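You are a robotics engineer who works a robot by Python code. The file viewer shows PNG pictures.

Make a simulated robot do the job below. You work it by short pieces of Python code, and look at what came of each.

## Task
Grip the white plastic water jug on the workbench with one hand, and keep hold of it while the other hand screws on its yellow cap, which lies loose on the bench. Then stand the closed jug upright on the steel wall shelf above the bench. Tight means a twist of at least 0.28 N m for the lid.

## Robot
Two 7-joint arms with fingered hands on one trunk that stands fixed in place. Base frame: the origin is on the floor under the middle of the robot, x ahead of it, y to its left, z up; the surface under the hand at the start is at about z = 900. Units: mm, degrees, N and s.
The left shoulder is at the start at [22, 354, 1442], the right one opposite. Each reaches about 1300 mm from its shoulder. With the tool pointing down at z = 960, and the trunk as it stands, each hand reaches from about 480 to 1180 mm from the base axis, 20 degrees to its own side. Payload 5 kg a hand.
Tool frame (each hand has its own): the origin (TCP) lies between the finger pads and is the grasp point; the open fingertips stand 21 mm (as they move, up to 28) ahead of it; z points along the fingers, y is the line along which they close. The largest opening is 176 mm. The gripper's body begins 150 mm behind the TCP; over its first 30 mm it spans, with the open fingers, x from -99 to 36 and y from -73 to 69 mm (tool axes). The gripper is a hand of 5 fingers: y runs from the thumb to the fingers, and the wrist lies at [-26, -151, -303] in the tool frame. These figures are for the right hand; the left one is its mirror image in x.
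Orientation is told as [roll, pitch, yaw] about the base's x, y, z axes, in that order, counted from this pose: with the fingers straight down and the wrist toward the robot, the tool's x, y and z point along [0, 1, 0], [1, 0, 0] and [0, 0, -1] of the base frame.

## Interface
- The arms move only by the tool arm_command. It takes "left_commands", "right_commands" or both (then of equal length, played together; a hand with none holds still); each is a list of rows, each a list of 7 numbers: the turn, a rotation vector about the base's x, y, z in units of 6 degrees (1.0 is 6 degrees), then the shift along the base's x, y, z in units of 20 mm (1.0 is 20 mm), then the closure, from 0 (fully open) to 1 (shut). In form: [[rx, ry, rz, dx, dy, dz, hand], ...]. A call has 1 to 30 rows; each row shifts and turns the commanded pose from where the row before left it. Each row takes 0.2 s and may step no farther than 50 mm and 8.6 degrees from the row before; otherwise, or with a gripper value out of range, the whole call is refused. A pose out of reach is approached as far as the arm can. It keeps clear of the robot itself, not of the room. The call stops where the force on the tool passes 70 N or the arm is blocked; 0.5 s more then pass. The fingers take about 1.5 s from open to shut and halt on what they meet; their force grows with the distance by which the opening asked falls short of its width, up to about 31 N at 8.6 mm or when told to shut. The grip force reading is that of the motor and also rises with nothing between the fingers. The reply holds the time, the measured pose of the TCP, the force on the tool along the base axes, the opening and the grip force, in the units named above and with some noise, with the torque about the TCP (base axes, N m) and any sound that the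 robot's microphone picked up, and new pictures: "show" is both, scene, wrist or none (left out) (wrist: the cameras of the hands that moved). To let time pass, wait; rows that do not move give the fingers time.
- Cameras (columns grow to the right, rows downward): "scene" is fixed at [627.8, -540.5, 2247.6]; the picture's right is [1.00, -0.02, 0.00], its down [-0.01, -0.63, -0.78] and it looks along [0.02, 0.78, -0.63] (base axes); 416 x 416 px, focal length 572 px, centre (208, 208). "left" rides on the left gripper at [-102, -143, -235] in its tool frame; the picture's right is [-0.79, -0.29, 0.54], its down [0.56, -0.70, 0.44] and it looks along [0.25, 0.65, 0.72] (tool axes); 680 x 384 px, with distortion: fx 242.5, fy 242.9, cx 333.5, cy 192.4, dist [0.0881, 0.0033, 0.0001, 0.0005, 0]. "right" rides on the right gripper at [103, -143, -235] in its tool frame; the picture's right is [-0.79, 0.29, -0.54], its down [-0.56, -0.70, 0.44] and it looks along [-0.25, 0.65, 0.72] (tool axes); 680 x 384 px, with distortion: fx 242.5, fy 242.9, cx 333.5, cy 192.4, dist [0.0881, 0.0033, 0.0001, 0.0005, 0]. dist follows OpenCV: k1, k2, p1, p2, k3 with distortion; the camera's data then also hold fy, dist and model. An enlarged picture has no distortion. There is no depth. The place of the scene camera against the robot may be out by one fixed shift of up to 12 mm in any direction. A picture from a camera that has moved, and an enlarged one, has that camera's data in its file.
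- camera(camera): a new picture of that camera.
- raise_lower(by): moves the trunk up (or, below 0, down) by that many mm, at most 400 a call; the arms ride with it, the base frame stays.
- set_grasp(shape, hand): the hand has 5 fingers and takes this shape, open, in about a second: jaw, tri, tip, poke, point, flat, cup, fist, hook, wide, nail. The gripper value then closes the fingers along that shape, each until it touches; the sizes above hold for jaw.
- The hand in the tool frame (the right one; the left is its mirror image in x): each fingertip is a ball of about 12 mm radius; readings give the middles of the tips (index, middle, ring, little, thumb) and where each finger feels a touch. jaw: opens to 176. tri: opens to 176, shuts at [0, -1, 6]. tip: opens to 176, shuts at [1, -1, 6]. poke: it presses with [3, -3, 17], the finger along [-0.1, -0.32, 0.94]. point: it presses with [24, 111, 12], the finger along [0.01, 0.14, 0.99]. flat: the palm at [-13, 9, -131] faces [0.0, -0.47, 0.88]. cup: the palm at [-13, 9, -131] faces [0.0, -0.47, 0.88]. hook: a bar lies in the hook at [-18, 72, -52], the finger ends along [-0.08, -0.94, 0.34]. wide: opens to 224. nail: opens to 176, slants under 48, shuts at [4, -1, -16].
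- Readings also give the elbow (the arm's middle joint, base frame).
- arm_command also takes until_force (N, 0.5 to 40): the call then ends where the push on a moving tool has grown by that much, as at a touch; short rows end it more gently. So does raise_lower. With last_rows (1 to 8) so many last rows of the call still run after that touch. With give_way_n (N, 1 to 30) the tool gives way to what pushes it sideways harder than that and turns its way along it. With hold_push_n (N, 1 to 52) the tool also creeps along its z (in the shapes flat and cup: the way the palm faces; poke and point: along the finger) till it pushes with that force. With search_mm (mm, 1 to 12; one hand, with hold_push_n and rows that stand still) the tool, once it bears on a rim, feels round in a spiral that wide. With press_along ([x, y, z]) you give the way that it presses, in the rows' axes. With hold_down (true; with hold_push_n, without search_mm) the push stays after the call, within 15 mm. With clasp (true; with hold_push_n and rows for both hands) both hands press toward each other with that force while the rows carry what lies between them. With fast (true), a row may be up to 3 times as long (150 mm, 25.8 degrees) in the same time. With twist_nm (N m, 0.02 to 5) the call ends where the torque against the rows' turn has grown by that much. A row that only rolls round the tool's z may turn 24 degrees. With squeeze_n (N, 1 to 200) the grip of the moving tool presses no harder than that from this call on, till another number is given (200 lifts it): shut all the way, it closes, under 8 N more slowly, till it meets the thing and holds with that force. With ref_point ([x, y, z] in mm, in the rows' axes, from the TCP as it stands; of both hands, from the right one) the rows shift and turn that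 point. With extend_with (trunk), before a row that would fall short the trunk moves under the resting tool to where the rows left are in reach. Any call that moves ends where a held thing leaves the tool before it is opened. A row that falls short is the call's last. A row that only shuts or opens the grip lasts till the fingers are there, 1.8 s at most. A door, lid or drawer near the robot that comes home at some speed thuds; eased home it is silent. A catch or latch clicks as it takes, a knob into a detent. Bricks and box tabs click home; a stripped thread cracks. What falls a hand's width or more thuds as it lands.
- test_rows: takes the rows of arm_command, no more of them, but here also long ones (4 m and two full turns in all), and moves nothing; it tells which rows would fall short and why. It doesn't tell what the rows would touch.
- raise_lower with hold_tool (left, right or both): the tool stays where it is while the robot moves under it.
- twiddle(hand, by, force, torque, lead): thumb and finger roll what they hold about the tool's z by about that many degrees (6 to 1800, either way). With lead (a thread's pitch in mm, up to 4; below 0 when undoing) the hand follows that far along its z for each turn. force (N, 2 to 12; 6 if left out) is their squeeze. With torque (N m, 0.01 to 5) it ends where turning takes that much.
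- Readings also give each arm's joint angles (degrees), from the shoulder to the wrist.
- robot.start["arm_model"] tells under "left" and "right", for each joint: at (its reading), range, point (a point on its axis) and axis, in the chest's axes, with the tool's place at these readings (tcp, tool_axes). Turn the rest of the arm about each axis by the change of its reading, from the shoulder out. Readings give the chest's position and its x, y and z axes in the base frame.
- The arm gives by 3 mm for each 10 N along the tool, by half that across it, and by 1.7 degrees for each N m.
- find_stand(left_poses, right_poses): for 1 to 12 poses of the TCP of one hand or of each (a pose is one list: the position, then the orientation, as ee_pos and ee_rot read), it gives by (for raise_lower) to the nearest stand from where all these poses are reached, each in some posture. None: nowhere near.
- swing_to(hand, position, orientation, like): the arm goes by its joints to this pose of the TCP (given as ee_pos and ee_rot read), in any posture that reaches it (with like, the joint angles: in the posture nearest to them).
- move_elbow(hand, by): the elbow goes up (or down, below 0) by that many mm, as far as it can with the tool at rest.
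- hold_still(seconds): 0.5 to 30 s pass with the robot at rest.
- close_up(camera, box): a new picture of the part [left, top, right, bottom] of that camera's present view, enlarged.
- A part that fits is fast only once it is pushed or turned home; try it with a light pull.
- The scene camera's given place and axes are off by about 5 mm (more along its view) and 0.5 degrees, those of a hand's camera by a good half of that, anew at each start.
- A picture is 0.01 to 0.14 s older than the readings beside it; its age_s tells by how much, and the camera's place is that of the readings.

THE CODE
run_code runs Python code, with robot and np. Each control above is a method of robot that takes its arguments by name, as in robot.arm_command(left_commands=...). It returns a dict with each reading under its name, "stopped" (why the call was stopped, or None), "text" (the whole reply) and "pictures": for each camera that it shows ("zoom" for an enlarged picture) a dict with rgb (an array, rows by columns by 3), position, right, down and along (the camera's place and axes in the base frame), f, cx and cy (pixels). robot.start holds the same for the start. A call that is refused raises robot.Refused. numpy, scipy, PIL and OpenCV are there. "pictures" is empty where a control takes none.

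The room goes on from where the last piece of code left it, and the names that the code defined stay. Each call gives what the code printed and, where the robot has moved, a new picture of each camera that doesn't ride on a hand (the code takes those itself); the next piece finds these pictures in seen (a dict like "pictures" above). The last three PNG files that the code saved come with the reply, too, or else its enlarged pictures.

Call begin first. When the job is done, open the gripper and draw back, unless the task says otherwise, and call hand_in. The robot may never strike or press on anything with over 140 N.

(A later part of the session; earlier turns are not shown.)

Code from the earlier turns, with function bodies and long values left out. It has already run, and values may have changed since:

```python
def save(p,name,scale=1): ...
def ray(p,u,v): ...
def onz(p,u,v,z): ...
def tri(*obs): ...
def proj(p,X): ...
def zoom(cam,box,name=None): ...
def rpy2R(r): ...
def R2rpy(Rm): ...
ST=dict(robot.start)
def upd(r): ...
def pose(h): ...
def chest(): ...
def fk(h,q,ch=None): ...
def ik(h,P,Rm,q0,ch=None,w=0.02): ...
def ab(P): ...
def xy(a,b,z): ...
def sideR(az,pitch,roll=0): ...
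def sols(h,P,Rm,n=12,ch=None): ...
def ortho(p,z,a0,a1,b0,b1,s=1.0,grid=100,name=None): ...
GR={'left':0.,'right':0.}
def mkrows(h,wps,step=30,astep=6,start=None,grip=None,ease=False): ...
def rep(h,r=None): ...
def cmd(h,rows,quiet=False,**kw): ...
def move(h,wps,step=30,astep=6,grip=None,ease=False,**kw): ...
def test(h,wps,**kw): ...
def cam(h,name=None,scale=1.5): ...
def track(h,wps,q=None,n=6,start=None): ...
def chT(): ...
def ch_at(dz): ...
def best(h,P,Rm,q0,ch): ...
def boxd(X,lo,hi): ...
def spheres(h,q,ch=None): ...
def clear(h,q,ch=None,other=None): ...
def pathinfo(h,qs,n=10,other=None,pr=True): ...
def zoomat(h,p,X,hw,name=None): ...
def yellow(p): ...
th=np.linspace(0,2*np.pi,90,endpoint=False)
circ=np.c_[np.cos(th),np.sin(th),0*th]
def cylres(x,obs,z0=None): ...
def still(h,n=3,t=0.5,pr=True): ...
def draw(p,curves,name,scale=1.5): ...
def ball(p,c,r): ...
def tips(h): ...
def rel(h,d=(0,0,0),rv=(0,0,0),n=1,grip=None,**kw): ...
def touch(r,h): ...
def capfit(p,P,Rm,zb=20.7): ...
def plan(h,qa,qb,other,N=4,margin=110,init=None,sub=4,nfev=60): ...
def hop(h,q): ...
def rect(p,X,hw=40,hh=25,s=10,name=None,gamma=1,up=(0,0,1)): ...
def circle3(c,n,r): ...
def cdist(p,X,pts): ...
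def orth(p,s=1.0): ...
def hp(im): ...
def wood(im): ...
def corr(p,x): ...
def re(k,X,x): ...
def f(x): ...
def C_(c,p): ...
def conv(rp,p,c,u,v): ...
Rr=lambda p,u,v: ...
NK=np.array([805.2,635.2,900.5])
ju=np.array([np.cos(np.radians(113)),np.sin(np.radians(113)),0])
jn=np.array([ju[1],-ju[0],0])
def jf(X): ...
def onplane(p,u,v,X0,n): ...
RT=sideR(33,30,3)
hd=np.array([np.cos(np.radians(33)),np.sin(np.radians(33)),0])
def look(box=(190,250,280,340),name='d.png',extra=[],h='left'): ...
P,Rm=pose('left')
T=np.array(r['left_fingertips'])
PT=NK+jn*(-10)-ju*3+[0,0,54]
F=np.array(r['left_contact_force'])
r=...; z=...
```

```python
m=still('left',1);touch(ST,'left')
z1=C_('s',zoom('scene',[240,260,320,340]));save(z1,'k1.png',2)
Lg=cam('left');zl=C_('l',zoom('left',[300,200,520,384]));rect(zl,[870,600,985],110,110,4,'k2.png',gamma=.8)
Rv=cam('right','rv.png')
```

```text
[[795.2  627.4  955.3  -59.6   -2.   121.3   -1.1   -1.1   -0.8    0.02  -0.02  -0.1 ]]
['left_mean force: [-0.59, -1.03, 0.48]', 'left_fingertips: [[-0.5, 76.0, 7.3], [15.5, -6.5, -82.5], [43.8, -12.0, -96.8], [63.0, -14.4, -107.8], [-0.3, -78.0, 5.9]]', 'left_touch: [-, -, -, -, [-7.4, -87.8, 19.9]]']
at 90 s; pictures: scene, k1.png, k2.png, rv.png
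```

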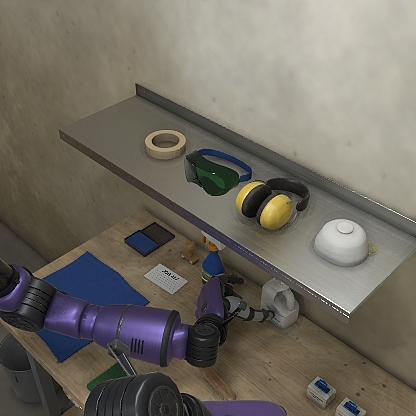

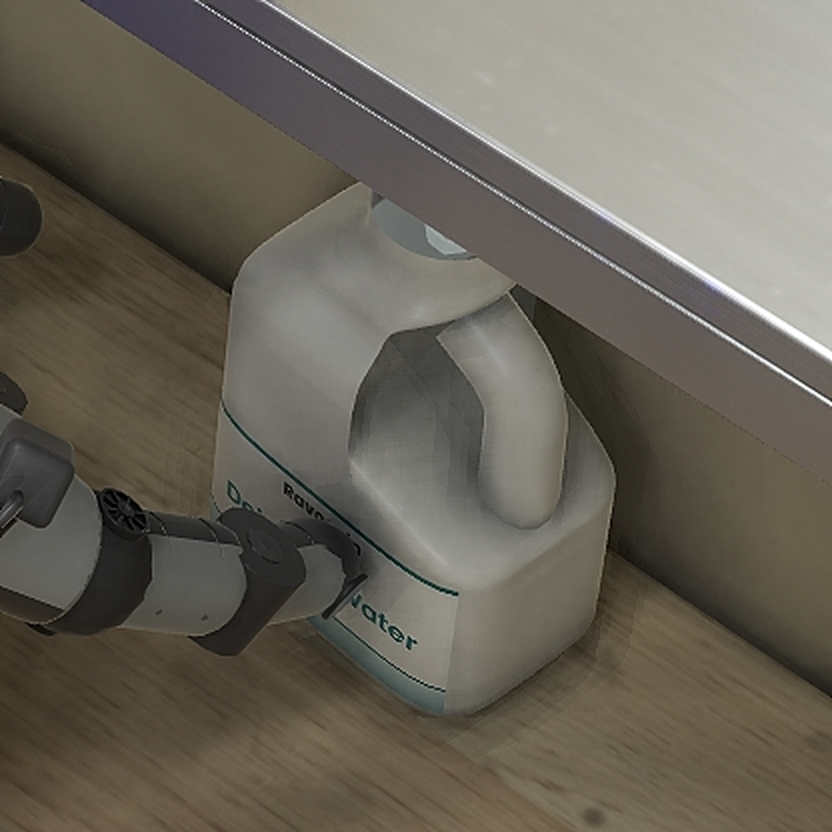

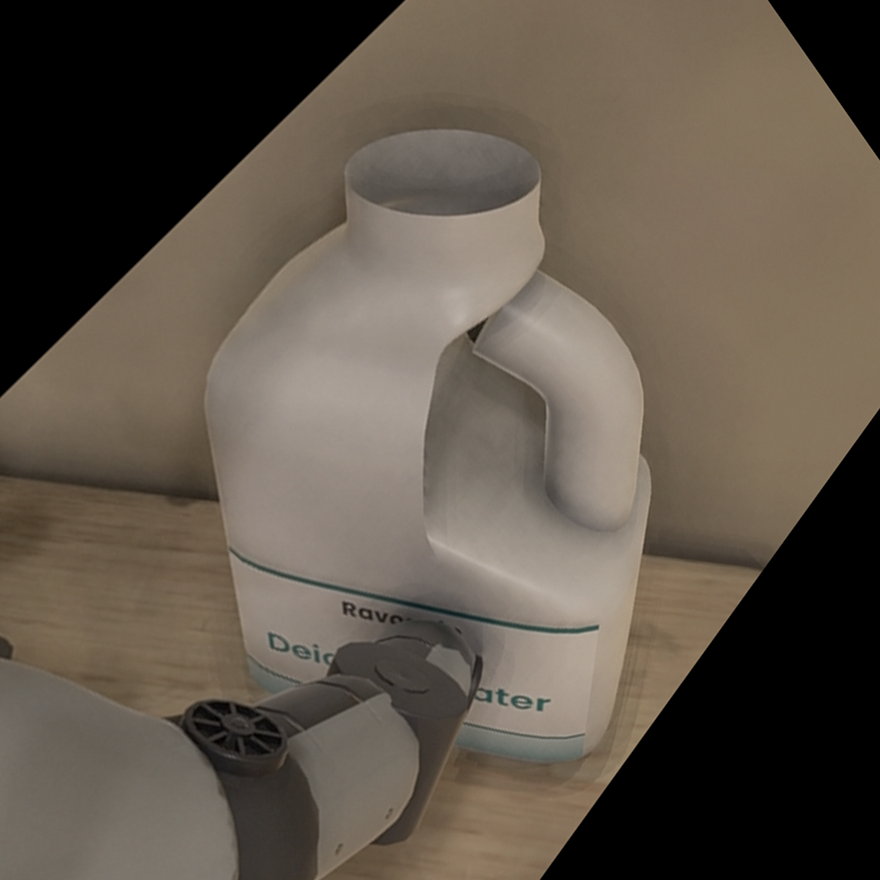

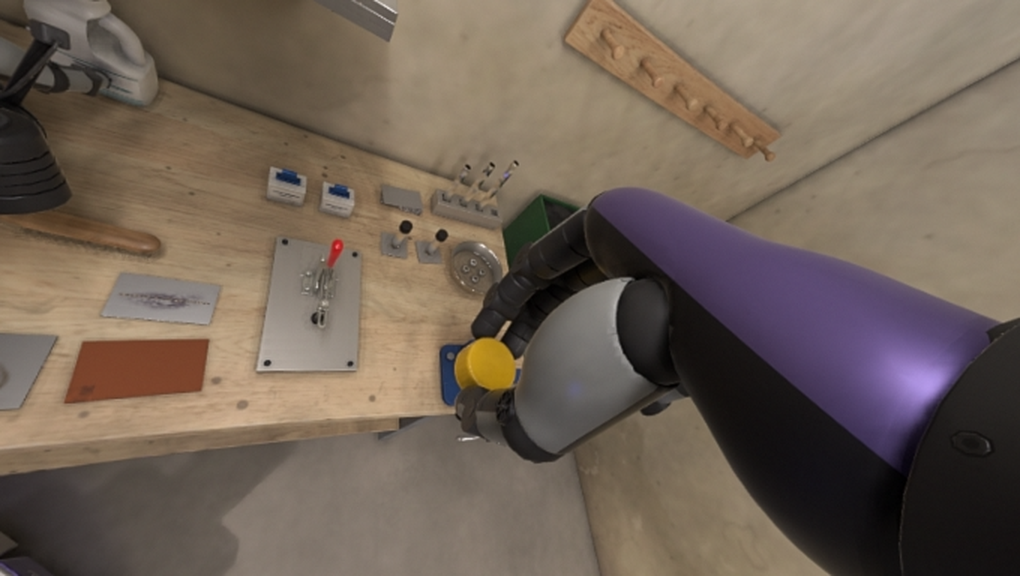

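```python
r=rel('left',-hd*20,n=8)
r=rel('left',-hd*90+[0,0,35],n=8)
z1=C_('s',zoom('scene',[245,262,315,332]));save(z1,'k1.png',2)
zl=C_('l',zoomat('left',cam('left'),[880,605,985],70));k2=rect(zl,[880,605,985],110,110,4,'k2.png',gamma=.8)
ortho(z1,901,950,1130,-330,-100,4,50,name='o.png');
```

```text
left t 91.8 stop None pos [779.5, 617.8, 953.9] ab [ 988.  -114.3] rot [-59.6, -2.1, 121.4] F [-0.2, 0.4, -0.2] T [0.03, -0.06, -0.03] w 126.6 gf 0.1 
   q [13.1, 13.0, -18.3, 81.1, 128.5, 88.5, -20.8] elb [163.5, 457.5, 1125.4]
left t 93.9 stop None pos [705.2, 568.8, 990.5] ab [900.9 -96.4] rot [-59.5, -2.0, 121.3] F [-0.6, 0.0, -0.1] T [0.03, -0.01, -0.04] w 126.6 gf 0.0 
   q [5.4, 12.3, -19.8, 95.7, 125.4, 95.6, -24.9] elb [99.3, 447.8, 1107.8]
at 94 s; pictures: scene, k1.png, k2.png, o.png
```

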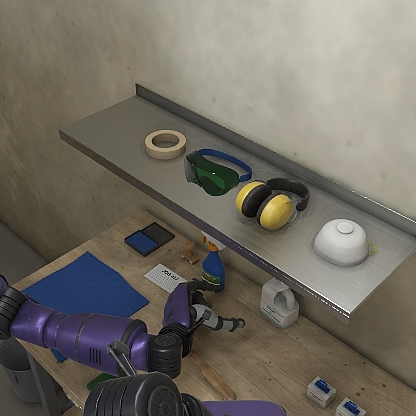

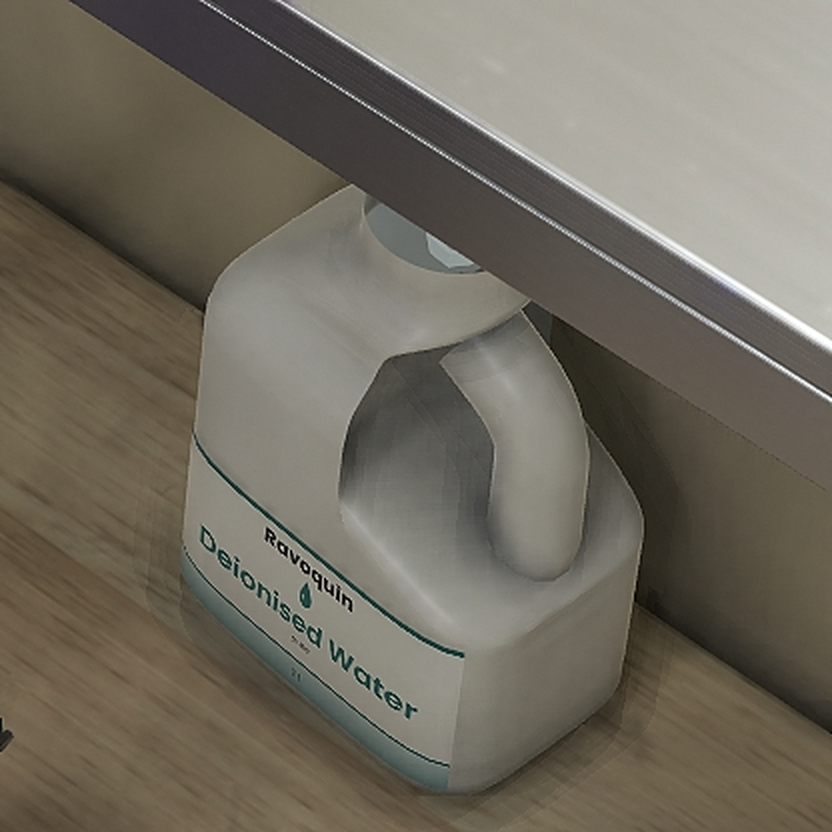

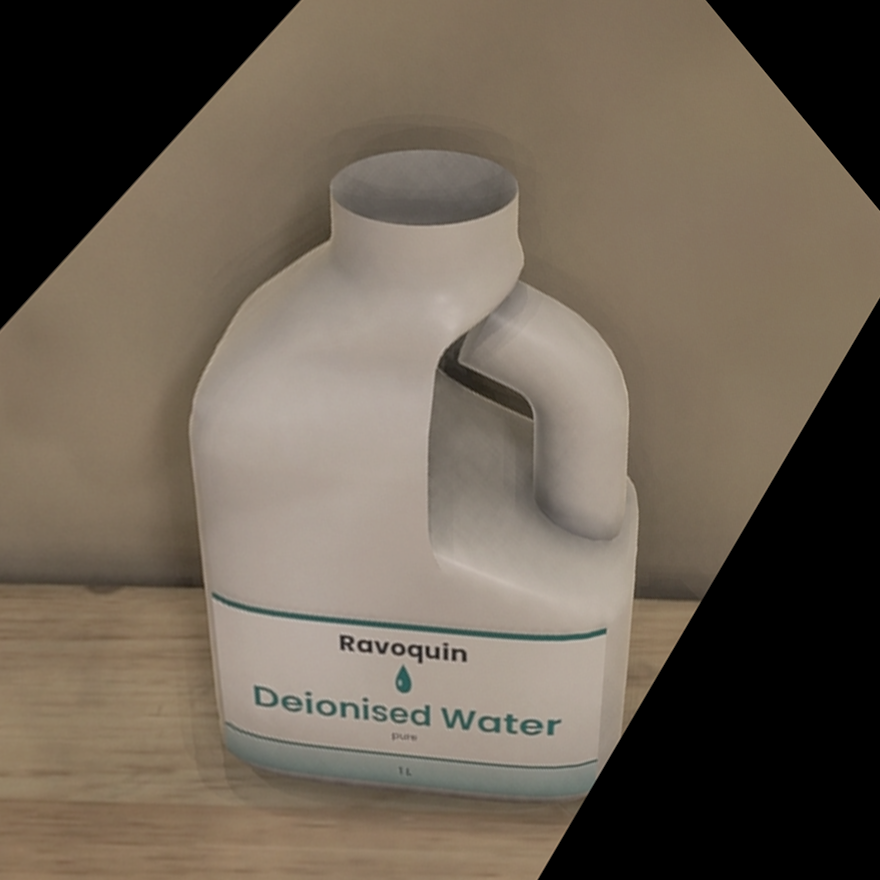

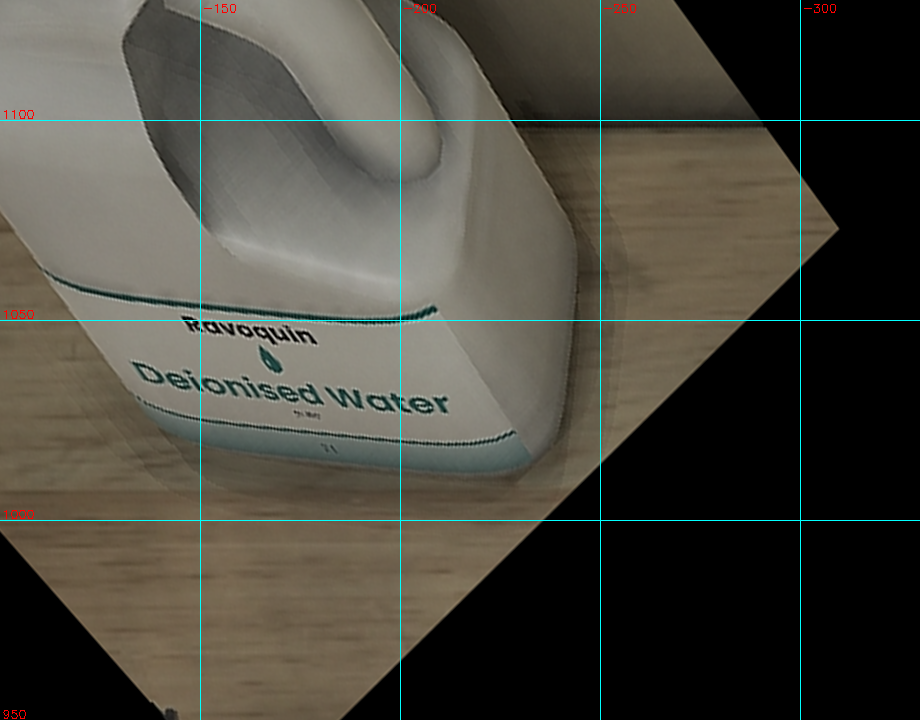

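```python
D,e=tri((z1,305/2,596/2),(k2,403,681));print('drop',D,e,ab(D))
T_,e=tri((z1,464/2,654/2),(k2,606,630));print('TR',T_,e)
print('neck',onz(k2,424,187,1055.7),ab(onz(k2,424,187,1055.7)))
for p,e1,e2 in[(k2,(270,611),(540,637)),(z1,(240/2,484/2),(400/2,618/2))]:
    A=onz(p,*e1,959.8);B=onz(p,*e2,959.8);d=A-B;print(A,B,np.degrees(np.arctan2(d[1],d[0])))
def setjug(c,ang):
    global NK,ju,jn
    NK=np.array([c[0],c[1],900.5]);ju=np.array([np.cos(np.radians(ang)),np.sin(np.radians(ang)),0]);jn=np.array([ju[1],-ju[0],0])
def jugcurves(c=None,u=None,n=None,up=np.array([0,0,1.])):
    c=NK if c is None else c;u=ju if u is None else u;n=jn if n is None else n
    r=12;t=th+.01;pu=np.sign(np.cos(t))*(56-r)+r*np.cos(t);pn=np.sign(np.sin(t))*(35-r)+r*np.sin(t)
    rr=pu[:,None]*u+pn[:,None]*n
    return [(c+rr+up*4,(255,0,0)),(c+rr+up*59.3,(255,0,0)),(c+22*(circ[:,:1]*u+circ[:,1:2]*n)+up*155.2,(255,0,0))]
setjug(D[:2]+35*np.array([np.cos(np.radians(38.5)),np.sin(np.radians(38.5))]),128.5);print(NK,ab(NK))
draw(z1,jugcurves(),'k1.png',2);draw(k2,jugcurves(),'k2.png',1)
RG=sideR(38,24,15);PG=NK+jn*(-2)+[0,0,64];hd=np.array([np.cos(np.radians(38)),np.sin(np.radians(38)),0])
T=np.array([[-9.9, 79.0, 6.5], [19.0, 80.3, 7.4], [48.1, 80.0, -0.2], [75.5, 83.4, -24.8], [-0.5, -80.7, 4.9]]);print(jf(T@RG.T+PG));print(ab(T@RG.T+PG))
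test('left',[(PG-hd*130+[0,0,25],RG),(PG-hd*70,None),(PG,None),(PG+[0,0,15],None),(PG-hd*90+[0,0,70],None),(xy(665,-150,1035),sideR(20,24,15)),(xy(665,-150,964),None)])
```

```text
drop [847.1 582.8 940.2] [0.5, 0.5] [1011.1 -186.9  940.2]
TR [881.3 548.5 958.1] [0.5, 0.5]
neck [ 873.2  602.9 1055.7] [1043.8 -191.2 1055.7]
[825.4 605.6 959.8] [866.1 555.2 959.8] 128.9345253268835
[831.2 603.2 959.8] [866.7 559.3 959.8] 128.95343155739775
[874.5 604.6 900.5] [1045.9 -190.8  900.5]
[[ 73.6  16.8  88.8]
 [ 82.4   6.5  63.2]
 [ 89.8 -11.9  40.6]
 [100.5 -44.7  27.2]
 [-78.   -6.5  43.4]]
[[1070.9 -119.6  989.3]
 [1061.6 -109.7  963.7]
 [1044.2 -100.2  941.1]
 [1012.9  -85.9  927.7]
 [1030.6 -267.6  943.9]]
8 every row is in reach
left fingertips at the last pose, as now bent (base frame): [[565.0, 437.0, 979.0], [501.0, 334.0, 982.0], [476.0, 327.0, 961.0], [458.0, 323.0, 948.0], [599.0, 292.0, 943.0]]
at 94 s; pictures: scene, k1.png, k2.png
```

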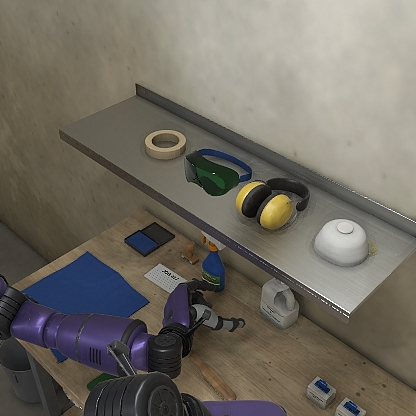

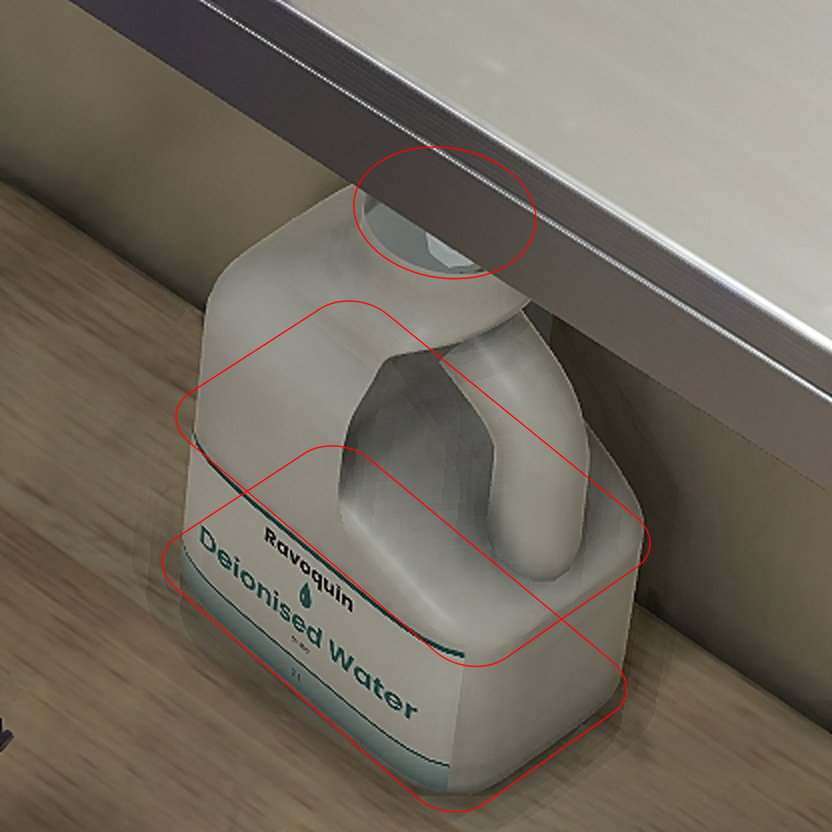

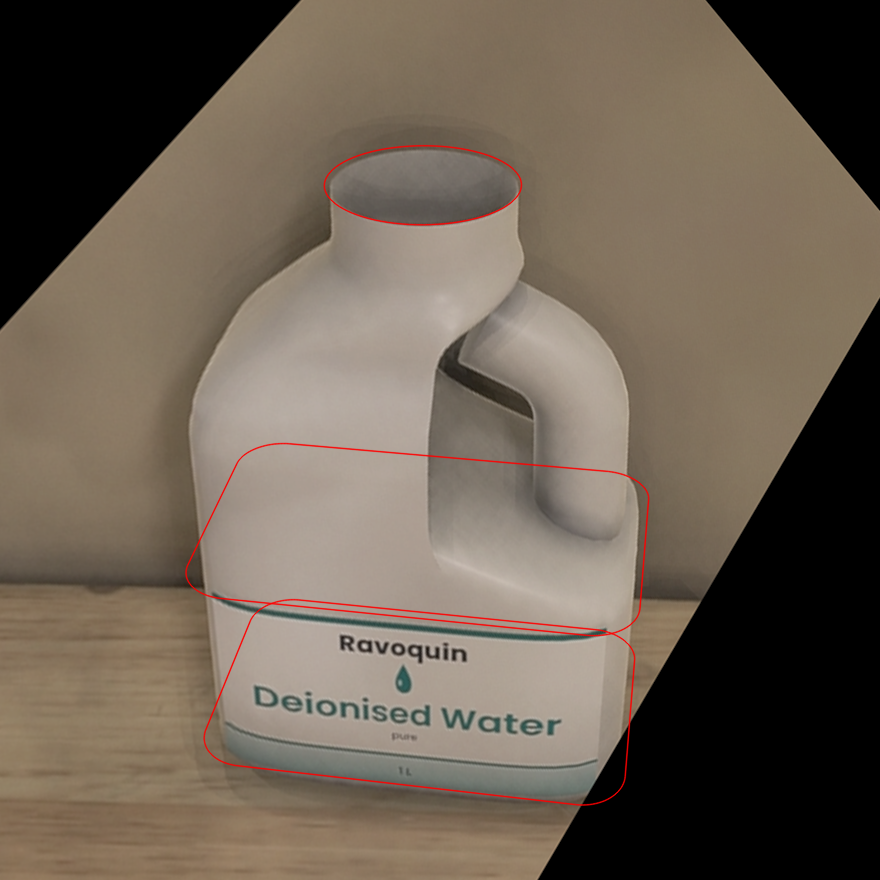

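```python
setjug([874.5,604.0],128.9)
def jugcurves(c=None,u=None,n=None,up=np.array([0,0,1.])):
    c=NK if c is None else c;u=ju if u is None else u;n=jn if n is None else n
    r=14;t=th+.01;pu=np.sign(np.cos(t))*(52.5-r)+r*np.cos(t);pn=np.sign(np.sin(t))*(35-r)+r*np.sin(t)
    rr=pu[:,None]*u+pn[:,None]*n
    return [(c+rr+up*6,(255,0,0)),(c+rr+up*58.3,(255,0,0)),(c+21*(circ[:,:1]*u+circ[:,1:2]*n)+up*155.2,(255,0,0))]
RG=sideR(42,24,15);PG=NK+jn*(-5)+[0,0,64];hd=np.array([np.cos(np.radians(41)),np.sin(np.radians(41)),0])
r=move('left',[(PG-hd*150+[0,0,35],RG)],step=15,astep=4)
r=upd(robot.set_grasp(shape='jaw',hand='left'));GR['left']=0
r=rel('left',grip=0.16,n=3);T=np.array(r['left_fingertips']);print(jf(T@RG.T+PG))
r=move('left',[(PG-hd*85+[0,0,6],RG)],step=10,astep=4);print(jf(tips('left')))
z=look((215,255,315,355),'d1.png',jugcurves())
Lg=C_('l',cam('left'));draw(Lg,jugcurves(),'lg.png')
```

```text
left t 95.5 stop None pos [757.3, 501.5, 1001.2] ab [ 890.1 -180.9] rot [-65.6, -14.0, 126.3] F [-0.9, -0.4, -0.4] T [-0.04, 0.02, 0.01] w 126.7 gf 0.0 
   q [16.5, 5.1, -27.5, 75.3, 112.5, 102.9, -20.8] elb [193.7, 379.1, 1121.9]
left t 98.4 stop None pos [758.0, 501.8, 998.7] ab [ 890.8 -181.2] rot [-65.6, -13.9, 125.9] F [0.0, -0.1, -0.3] T [0.01, -0.01, 0.01] w 150.5 gf 0.0 
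   q [16.3, 5.3, -27.5, 75.7, 112.7, 102.6, -21.1] elb [191.4, 381.9, 1124.7]
[[ 82.2  10.3  91.1]
 [ 87.8  -1.7  64.9]
 [ 95.7 -19.4  41.9]
 [ 99.3 -54.6  28.4]
 [-84.4  -4.4  41. ]]
left t 100.5 stop None pos [806.6, 544.5, 970.2] ab [ 955.4 -185.3] rot [-65.1, -13.8, 125.7] F [0.6, -0.4, -0.3] T [-0.06, 0.03, 0.0] w 150.5 gf 0.1 
   q [21.3, 5.8, -25.5, 65.1, 115.5, 96.9, -16.6] elb [231.9, 388.6, 1140.7]
[[  78.5  -74.8   96.9]
 [  84.2  -86.8   70.8]
 [  92.1 -104.6   47.8]
 [  95.7 -139.8   34.5]
 [ -88.   -89.7   46.5]]
at 100 s; pictures: scene, d1.png, lg.png
```

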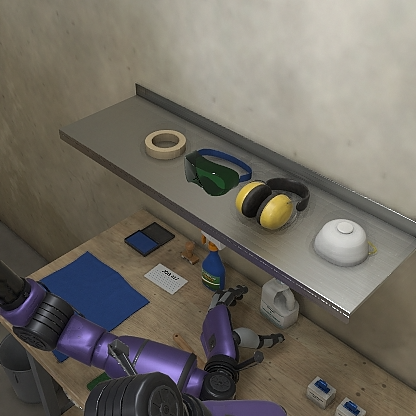

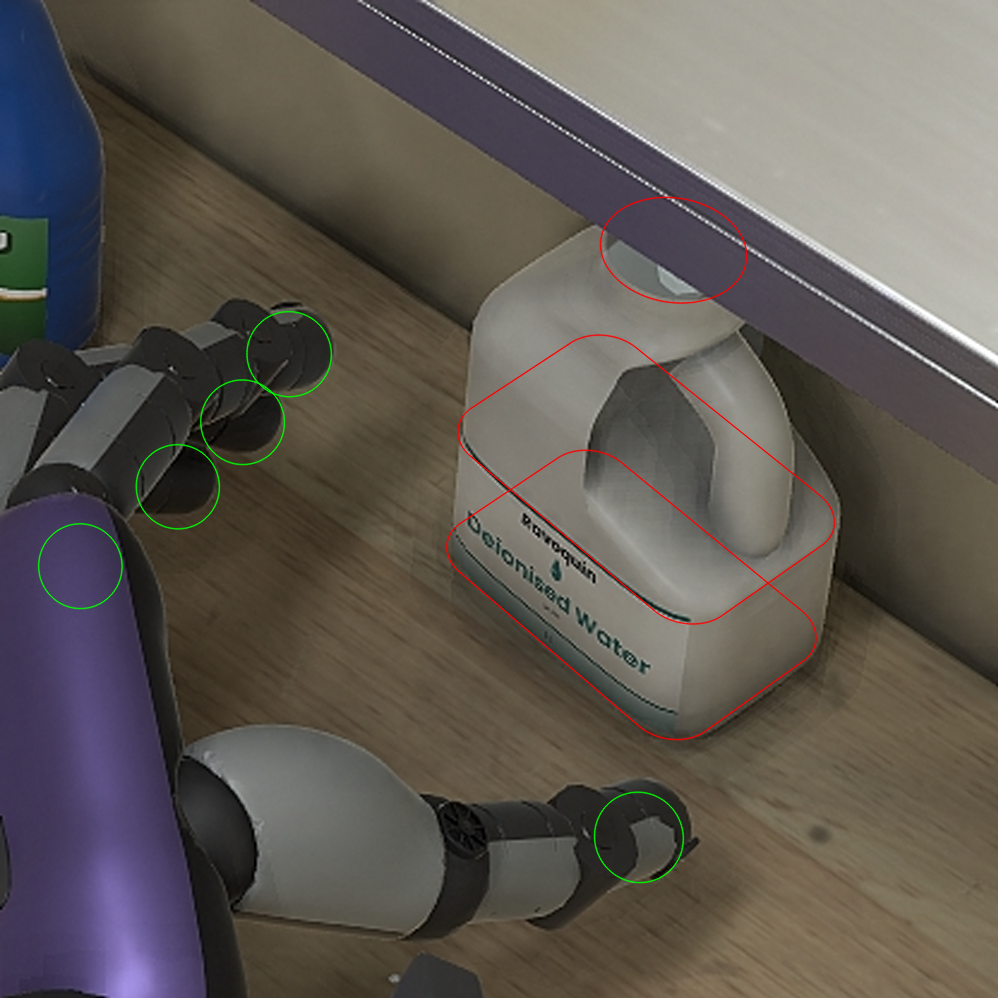

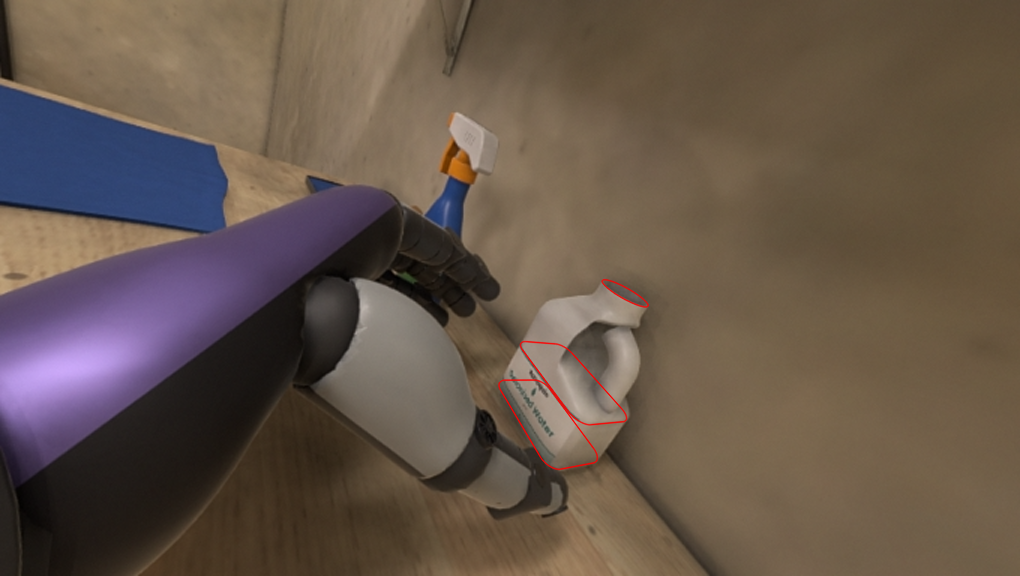

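```python
r=move('left',[(PG-hd*50+[0,0,2],RG)],step=7,astep=4);print(jf(tips('left')));touch(r,'left')
z=look((215,255,315,355),'d1.png',jugcurves())
```

```text
left t 102.2 stop None pos [832.2, 568.3, 966.8] ab [ 990.3 -186.6] rot [-65.1, -13.7, 125.6] F [0.2, 0.4, -0.1] T [-0.06, 0.01, -0.04] w 150.5 gf 0.1 
   q [24.2, 5.9, -24.1, 60.0, 116.1, 93.9, -15.3] elb [256.0, 387.6, 1151.3]
[[  81.   -39.8   93.4]
 [  86.6  -51.8   67.2]
 [  94.6  -69.6   44.2]
 [  98.2 -104.8   30.9]
 [ -85.6  -55.    43.3]]
['left_fingertips: [[-10.6, 87.0, 7.0], [18.7, 85.6, 7.0], [48.1, 86.9, 0.6], [75.1, 85.3, -25.9], [0.0, -87.3, 5.7]]', "left joints allow a turn about the tool's z of: [180.0, -130.0]"]
at 102 s; pictures: scene, d1.png
```

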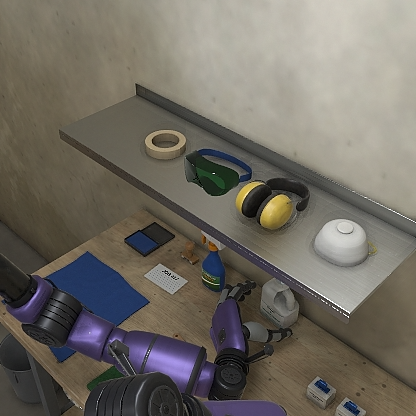

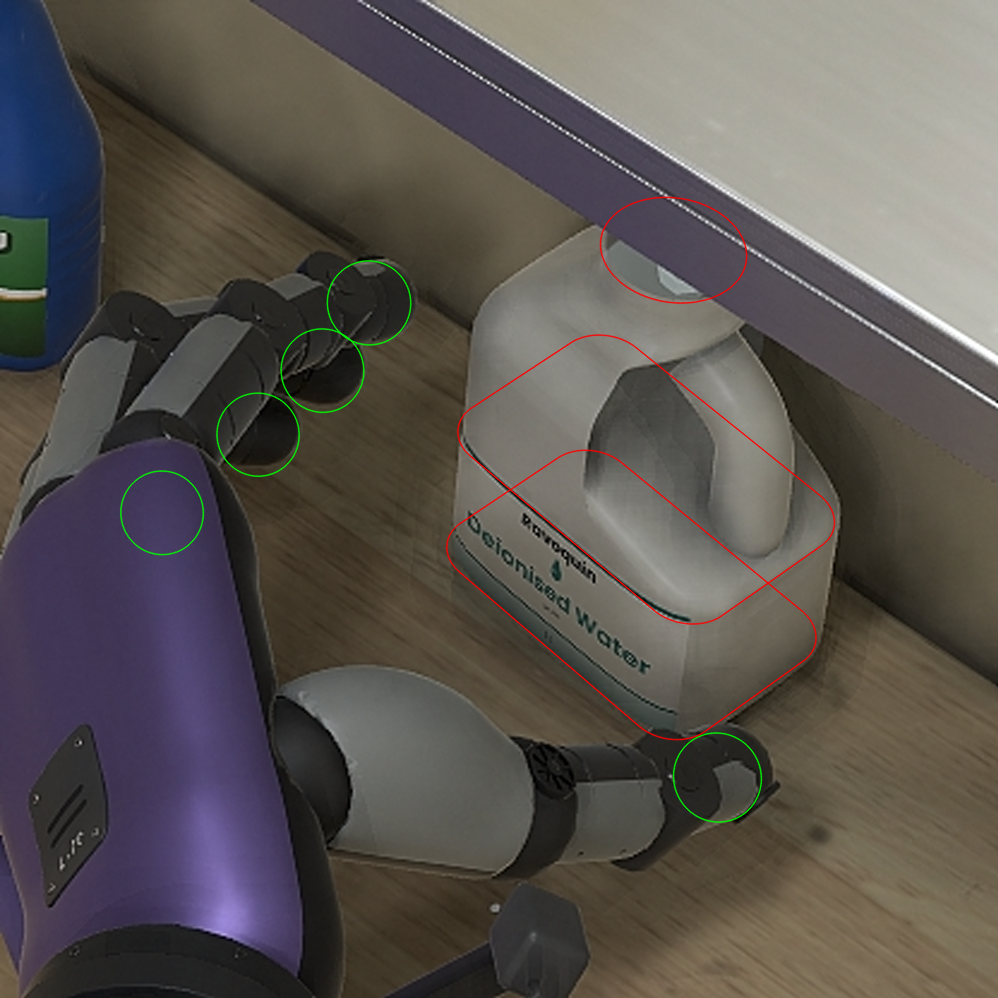

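```python
r=move('left',[(PG+ju*1.5,RG)],step=6,astep=4);print(jf(tips('left')));touch(r,'left')
z=look((225,255,315,345),'d1.png',jugcurves())
if 'left_touch' not in r['text'] and np.linalg.norm(r['left_contact_force'])<3:
    r=rel('left',grip=0.30,n=2);print(jf(tips('left')));touch(r,'left')
    r=rel('left',grip=1,n=4,squeeze_n=6);print(jf(tips('left')));touch(r,'left')
    z=look((225,255,315,345),'d2.png',jugcurves())
    Lg=C_('l',cam('left'));draw(Lg,jugcurves(),'lg.png')
```

```text
left t 104.5 stop None pos [870.3, 601.1, 964.8] ab [1040.4 -190.4] rot [-65.3, -13.8, 126.1] F [0.4, -0.5, 0.1] T [0.0, 0.0, 0.0] w 150.5 gf 0.1 
   q [29.7, 6.3, -23.8, 50.8, 117.8, 90.5, -12.2] elb [297.8, 393.4, 1175.2]
[[ 82.6   9.7  91.6]
 [ 88.2  -2.2  65.4]
 [ 96.1 -20.   42.3]
 [ 99.5 -55.2  28.9]
 [-84.   -4.   41.2]]
['left_fingertips: [[-10.6, 87.0, 7.0], [18.7, 85.6, 7.0], [48.1, 86.9, 0.6], [75.1, 85.3, -25.9], [0.0, -87.3, 5.7]]', "left joints allow a turn about the tool's z of: [180.0, -130.0]"]
left t 106.1 stop None pos [870.2, 601.3, 964.7] ab [1040.5 -190.1] rot [-65.3, -13.8, 126.1] F [0.4, -0.2, -0.2] T [0.0, -0.03, -0.03] w 123.9 gf 0.0 
   q [29.7, 6.3, -23.8, 50.9, 117.8, 90.5, -12.3] elb [297.8, 393.4, 1175.2]
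[[ 69.9  10.2  87.5]
 [ 75.6  -2.3  61.9]
 [ 84.8 -20.9  39.6]
 [ 90.6 -51.7  27.1]
 [-72.   -3.9  44.4]]
['left_mean force: [0.13, 0.05, -0.02]', 'left_fingertips: [[-10.4, 73.5, 8.3], [18.7, 72.3, 7.6], [48.1, 75.0, 0.2], [73.0, 76.2, -22.6], [-0.2, -75.1, 5.1]]', "left joints allow a turn about the tool's z of: [180.0, -130.0]"]
left t 107.9 stop None pos [870.4, 601.3, 964.5] ab [1040.6 -190.3] rot [-65.3, -13.8, 126.1] F [0.2, -0.1, 0.7] T [-0.03, -0.03, 0.03] w 102.6 gf 6.4 
   q [29.7, 6.3, -23.8, 50.8, 117.8, 90.5, -12.2] elb [297.8, 393.4, 1175.2]
[[ 60.7   8.2  85.3]
 [ 62.9  -4.   58.6]
 [ 67.2 -21.   35.4]
 [ 75.1 -50.6  21.9]
 [-67.8  -3.9  44.6]]
['left_mean force: [-0.04, 0.27, -0.2]', 'left_fingertips: [[-9.9, 64.1, 6.6], [19.2, 59.3, 6.4], [47.6, 57.1, 0.6], [73.4, 60.2, -20.5], [0.5, -70.8, 5.0]]', 'left_touch: [[-13.3, 54.9, 7.2], [16.0, 49.1, 5.9], -, -, [3.0, -58.3, 5.1]]', "left joints allow a turn about the tool's z of: [180.0, -130.0]"]
at 108 s; pictures: scene, d1.png, d2.png, lg.png
```

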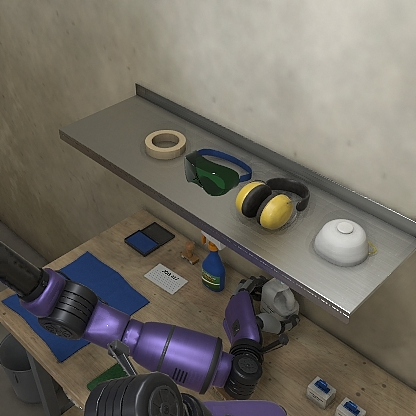

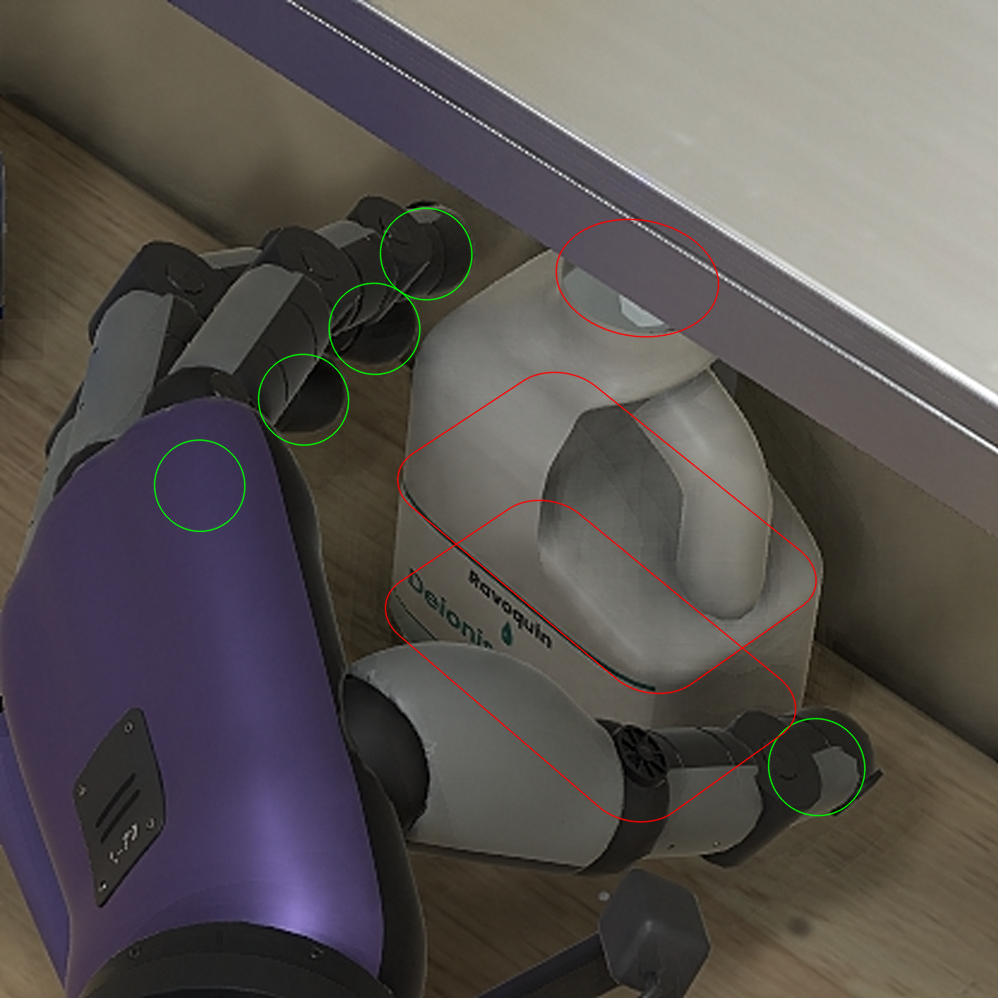

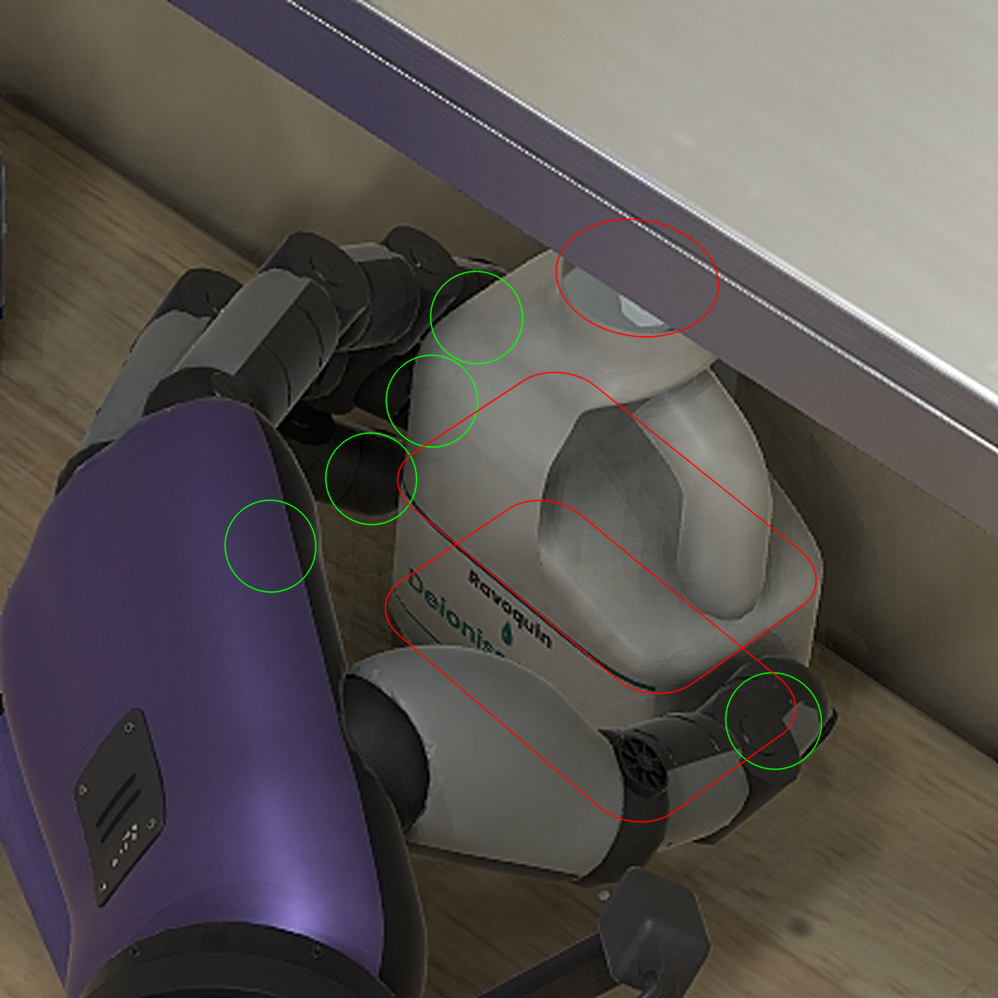

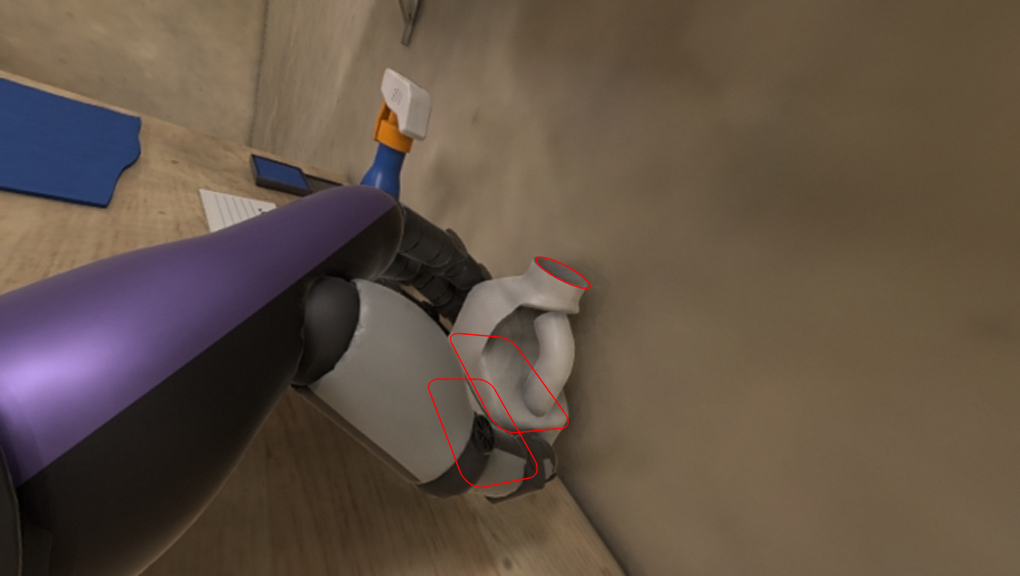

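```python
def neckview(name='k.png',X=None,hw=70,zw=70,s=5):
    X=NK+[0,0,110] if X is None else X
    p=C_('l',zoomat('left',cam('left'),X,zw));return p,rect(p,X,hw,hw,s,name,gamma=.8)
for sq in(14,24):
    r=rel('left',grip=1,n=5,squeeze_n=sq);print(jf(tips('left')));touch(r,'left')
p,k=neckview();draw(k,jugcurves(),'k.png',1.3)
z=look((225,255,315,345),'d2.png',jugcurves())
```

```text
left t 109.0 stop None pos [870.4, 601.0, 964.5] ab [1040.4 -190.5] rot [-65.2, -13.7, 126.2] F [0.2, -0.5, 0.2] T [-0.04, -0.06, 0.0] w 101.9 gf 14.1 
   q [29.6, 6.3, -23.8, 51.0, 117.9, 90.5, -12.2] elb [296.3, 396.1, 1178.0]
[[ 60.5   7.9  85.2]
 [ 61.1  -3.7  58. ]
 [ 65.3 -20.8  35.1]
 [ 73.7 -52.   20.3]
 [-66.8  -3.3  45.7]]
['left_mean force: [-0.02, -0.65, -0.01]', 'left_fingertips: [[-9.9, 64.1, 6.6], [19.0, 57.7, 7.1], [47.2, 55.6, 1.1], [74.9, 58.8, -20.8], [-0.3, -69.3, 5.3]]', 'left_touch: [[-13.1, 54.9, 6.1], [16.3, 48.5, 6.0], -, -, [2.3, -58.4, 4.5]]', "left joints allow a turn about the tool's z of: [180.0, -130.0]"]
left t 110.1 stop None pos [870.6, 601.1, 964.8] ab [1040.6 -190.6] rot [-65.3, -13.6, 126.1] F [2.1, -1.3, -0.2] T [-0.1, -0.07, -0.03] w 101.4 gf 23.5 
   q [29.6, 6.3, -23.8, 51.1, 117.9, 90.4, -12.2] elb [293.6, 392.9, 1176.3]
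[[ 60.3   8.7  85.4]
 [ 61.5  -3.4  57.4]
 [ 65.2 -21.1  34.7]
 [ 73.7 -51.5  20.4]
 [-65.1  -3.4  46.7]]
['left_mean force: [0.62, -1.41, -0.2]', 'left_fingertips: [[-10.1, 64.0, 7.0], [19.8, 58.0, 7.4], [47.9, 55.4, 0.7], [74.9, 58.8, -20.8], [-0.3, -67.5, 5.0]]', 'left_touch: [[-11.5, 55.0, 7.1], [16.3, 48.7, 6.3], -, -, [3.3, -57.7, 5.9]]', "left joints allow a turn about the tool's z of: [180.0, -130.0]"]
at 110 s; pictures: scene, k.png, d2.png
```

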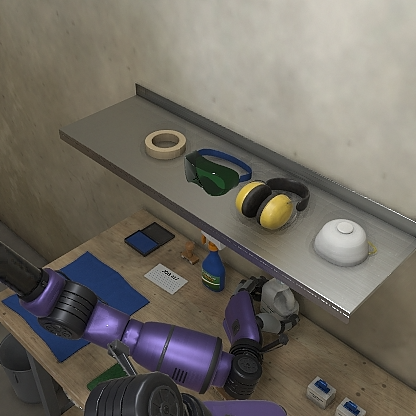

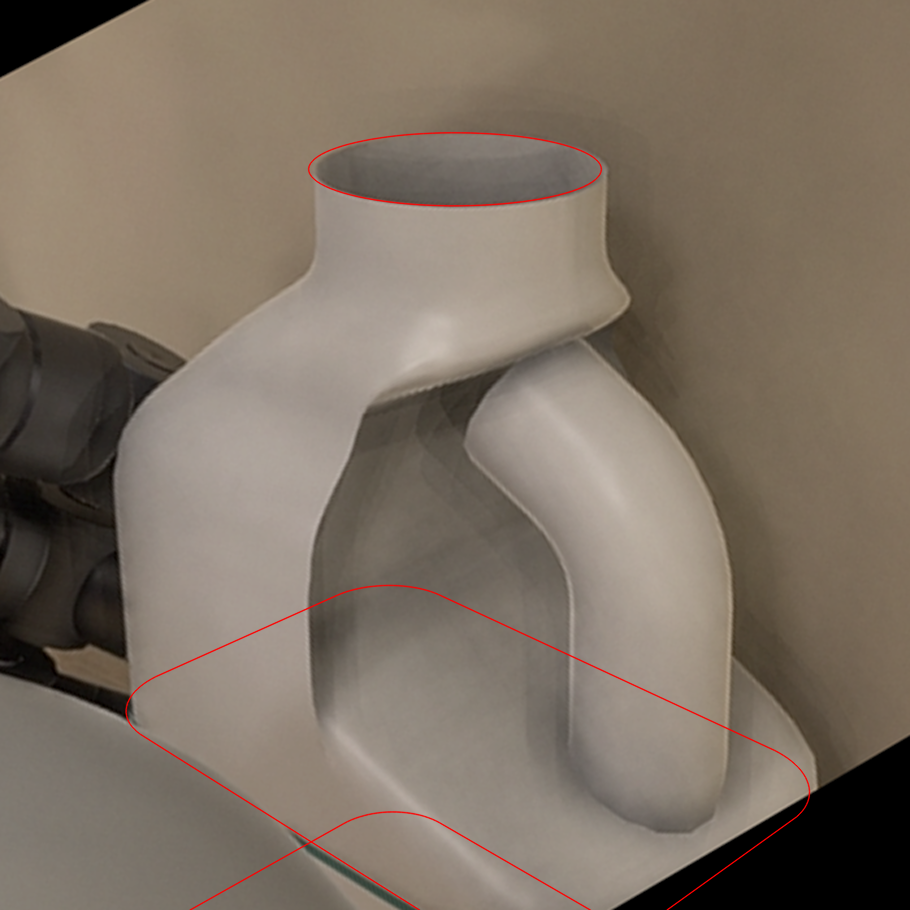

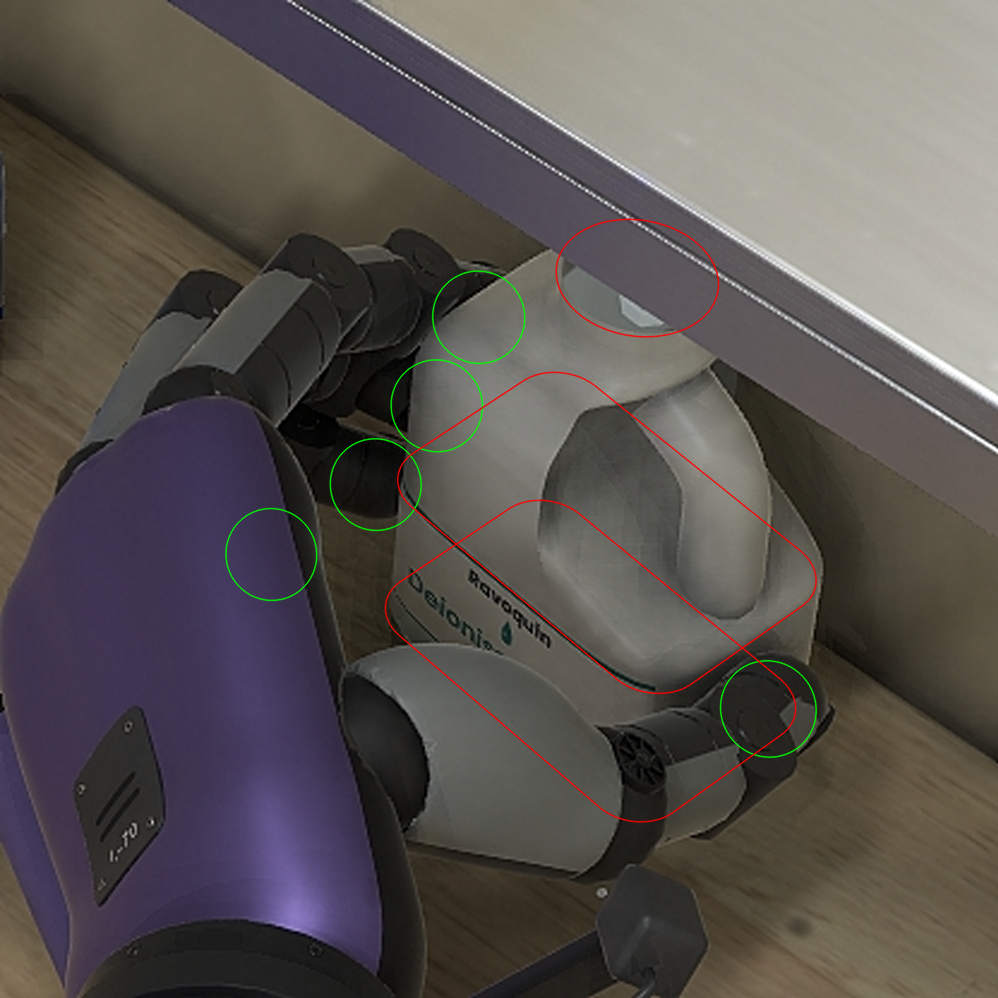

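```python
still('left',1);P,Rm=pose('left')
JT=dict(c=(NK-P)@Rm,u=ju@Rm,n=jn@Rm,up=np.array([0,0,1.])@Rm);PGm,RGm=P.copy(),Rm.copy()
def jugnow():
    P,Rm=pose('left');return P+Rm@JT['c'],Rm@JT['u'],Rm@JT['n'],Rm@JT['up']
r=rel('left',[-3,-3,16],n=6)
still('left',1,1.0);touch(ST,'left')
c,u,n,up=jugnow();print(c,np.degrees(up))
p,k=neckview(None,c+up*110);draw(k,jugcurves(c,u,n,up),'k.png',1.3)
z=look((225,255,315,345),'d2.png',jugcurves(c,u,n,up))
```

```text
[[870.6  601.1  964.8  -65.3  -13.6  126.1    1.2   -0.8    0.1   -0.05  -0.08  -0.05]]
left t 113.0 stop None pos [865.0, 598.8, 981.0] ab [1035.1 -188.2] rot [-65.1, -13.5, 126.1] F [0.7, 1.0, -8.6] T [0.02, 0.01, -0.04] w 100.7 gf 23.5 
   q [28.3, 6.8, -23.2, 55.5, 117.6, 91.6, -15.0] elb [284.8, 397.2, 1170.3]
[[866.9  598.4  981.4  -65.2  -13.6  126.1    0.7    0.5   -7.9   -0.02   0.03  -0.05]]
['left_mean force: [0.35, 0.08, -8.47]', 'left_fingertips: [[-10.1, 64.0, 7.0], [19.8, 58.0, 7.4], [47.9, 55.4, 0.7], [74.9, 58.8, -20.8], [0.2, -68.8, 4.9]]', 'left_touch: [[-12.3, 55.4, 6.5], [16.9, 49.4, 6.2], -, -, [2.6, -58.2, 6.0]]']
[870.7 601.2 917.1] [ 0.1  0.1 57.3]
at 114 s; pictures: scene, k.png, d2.png
```

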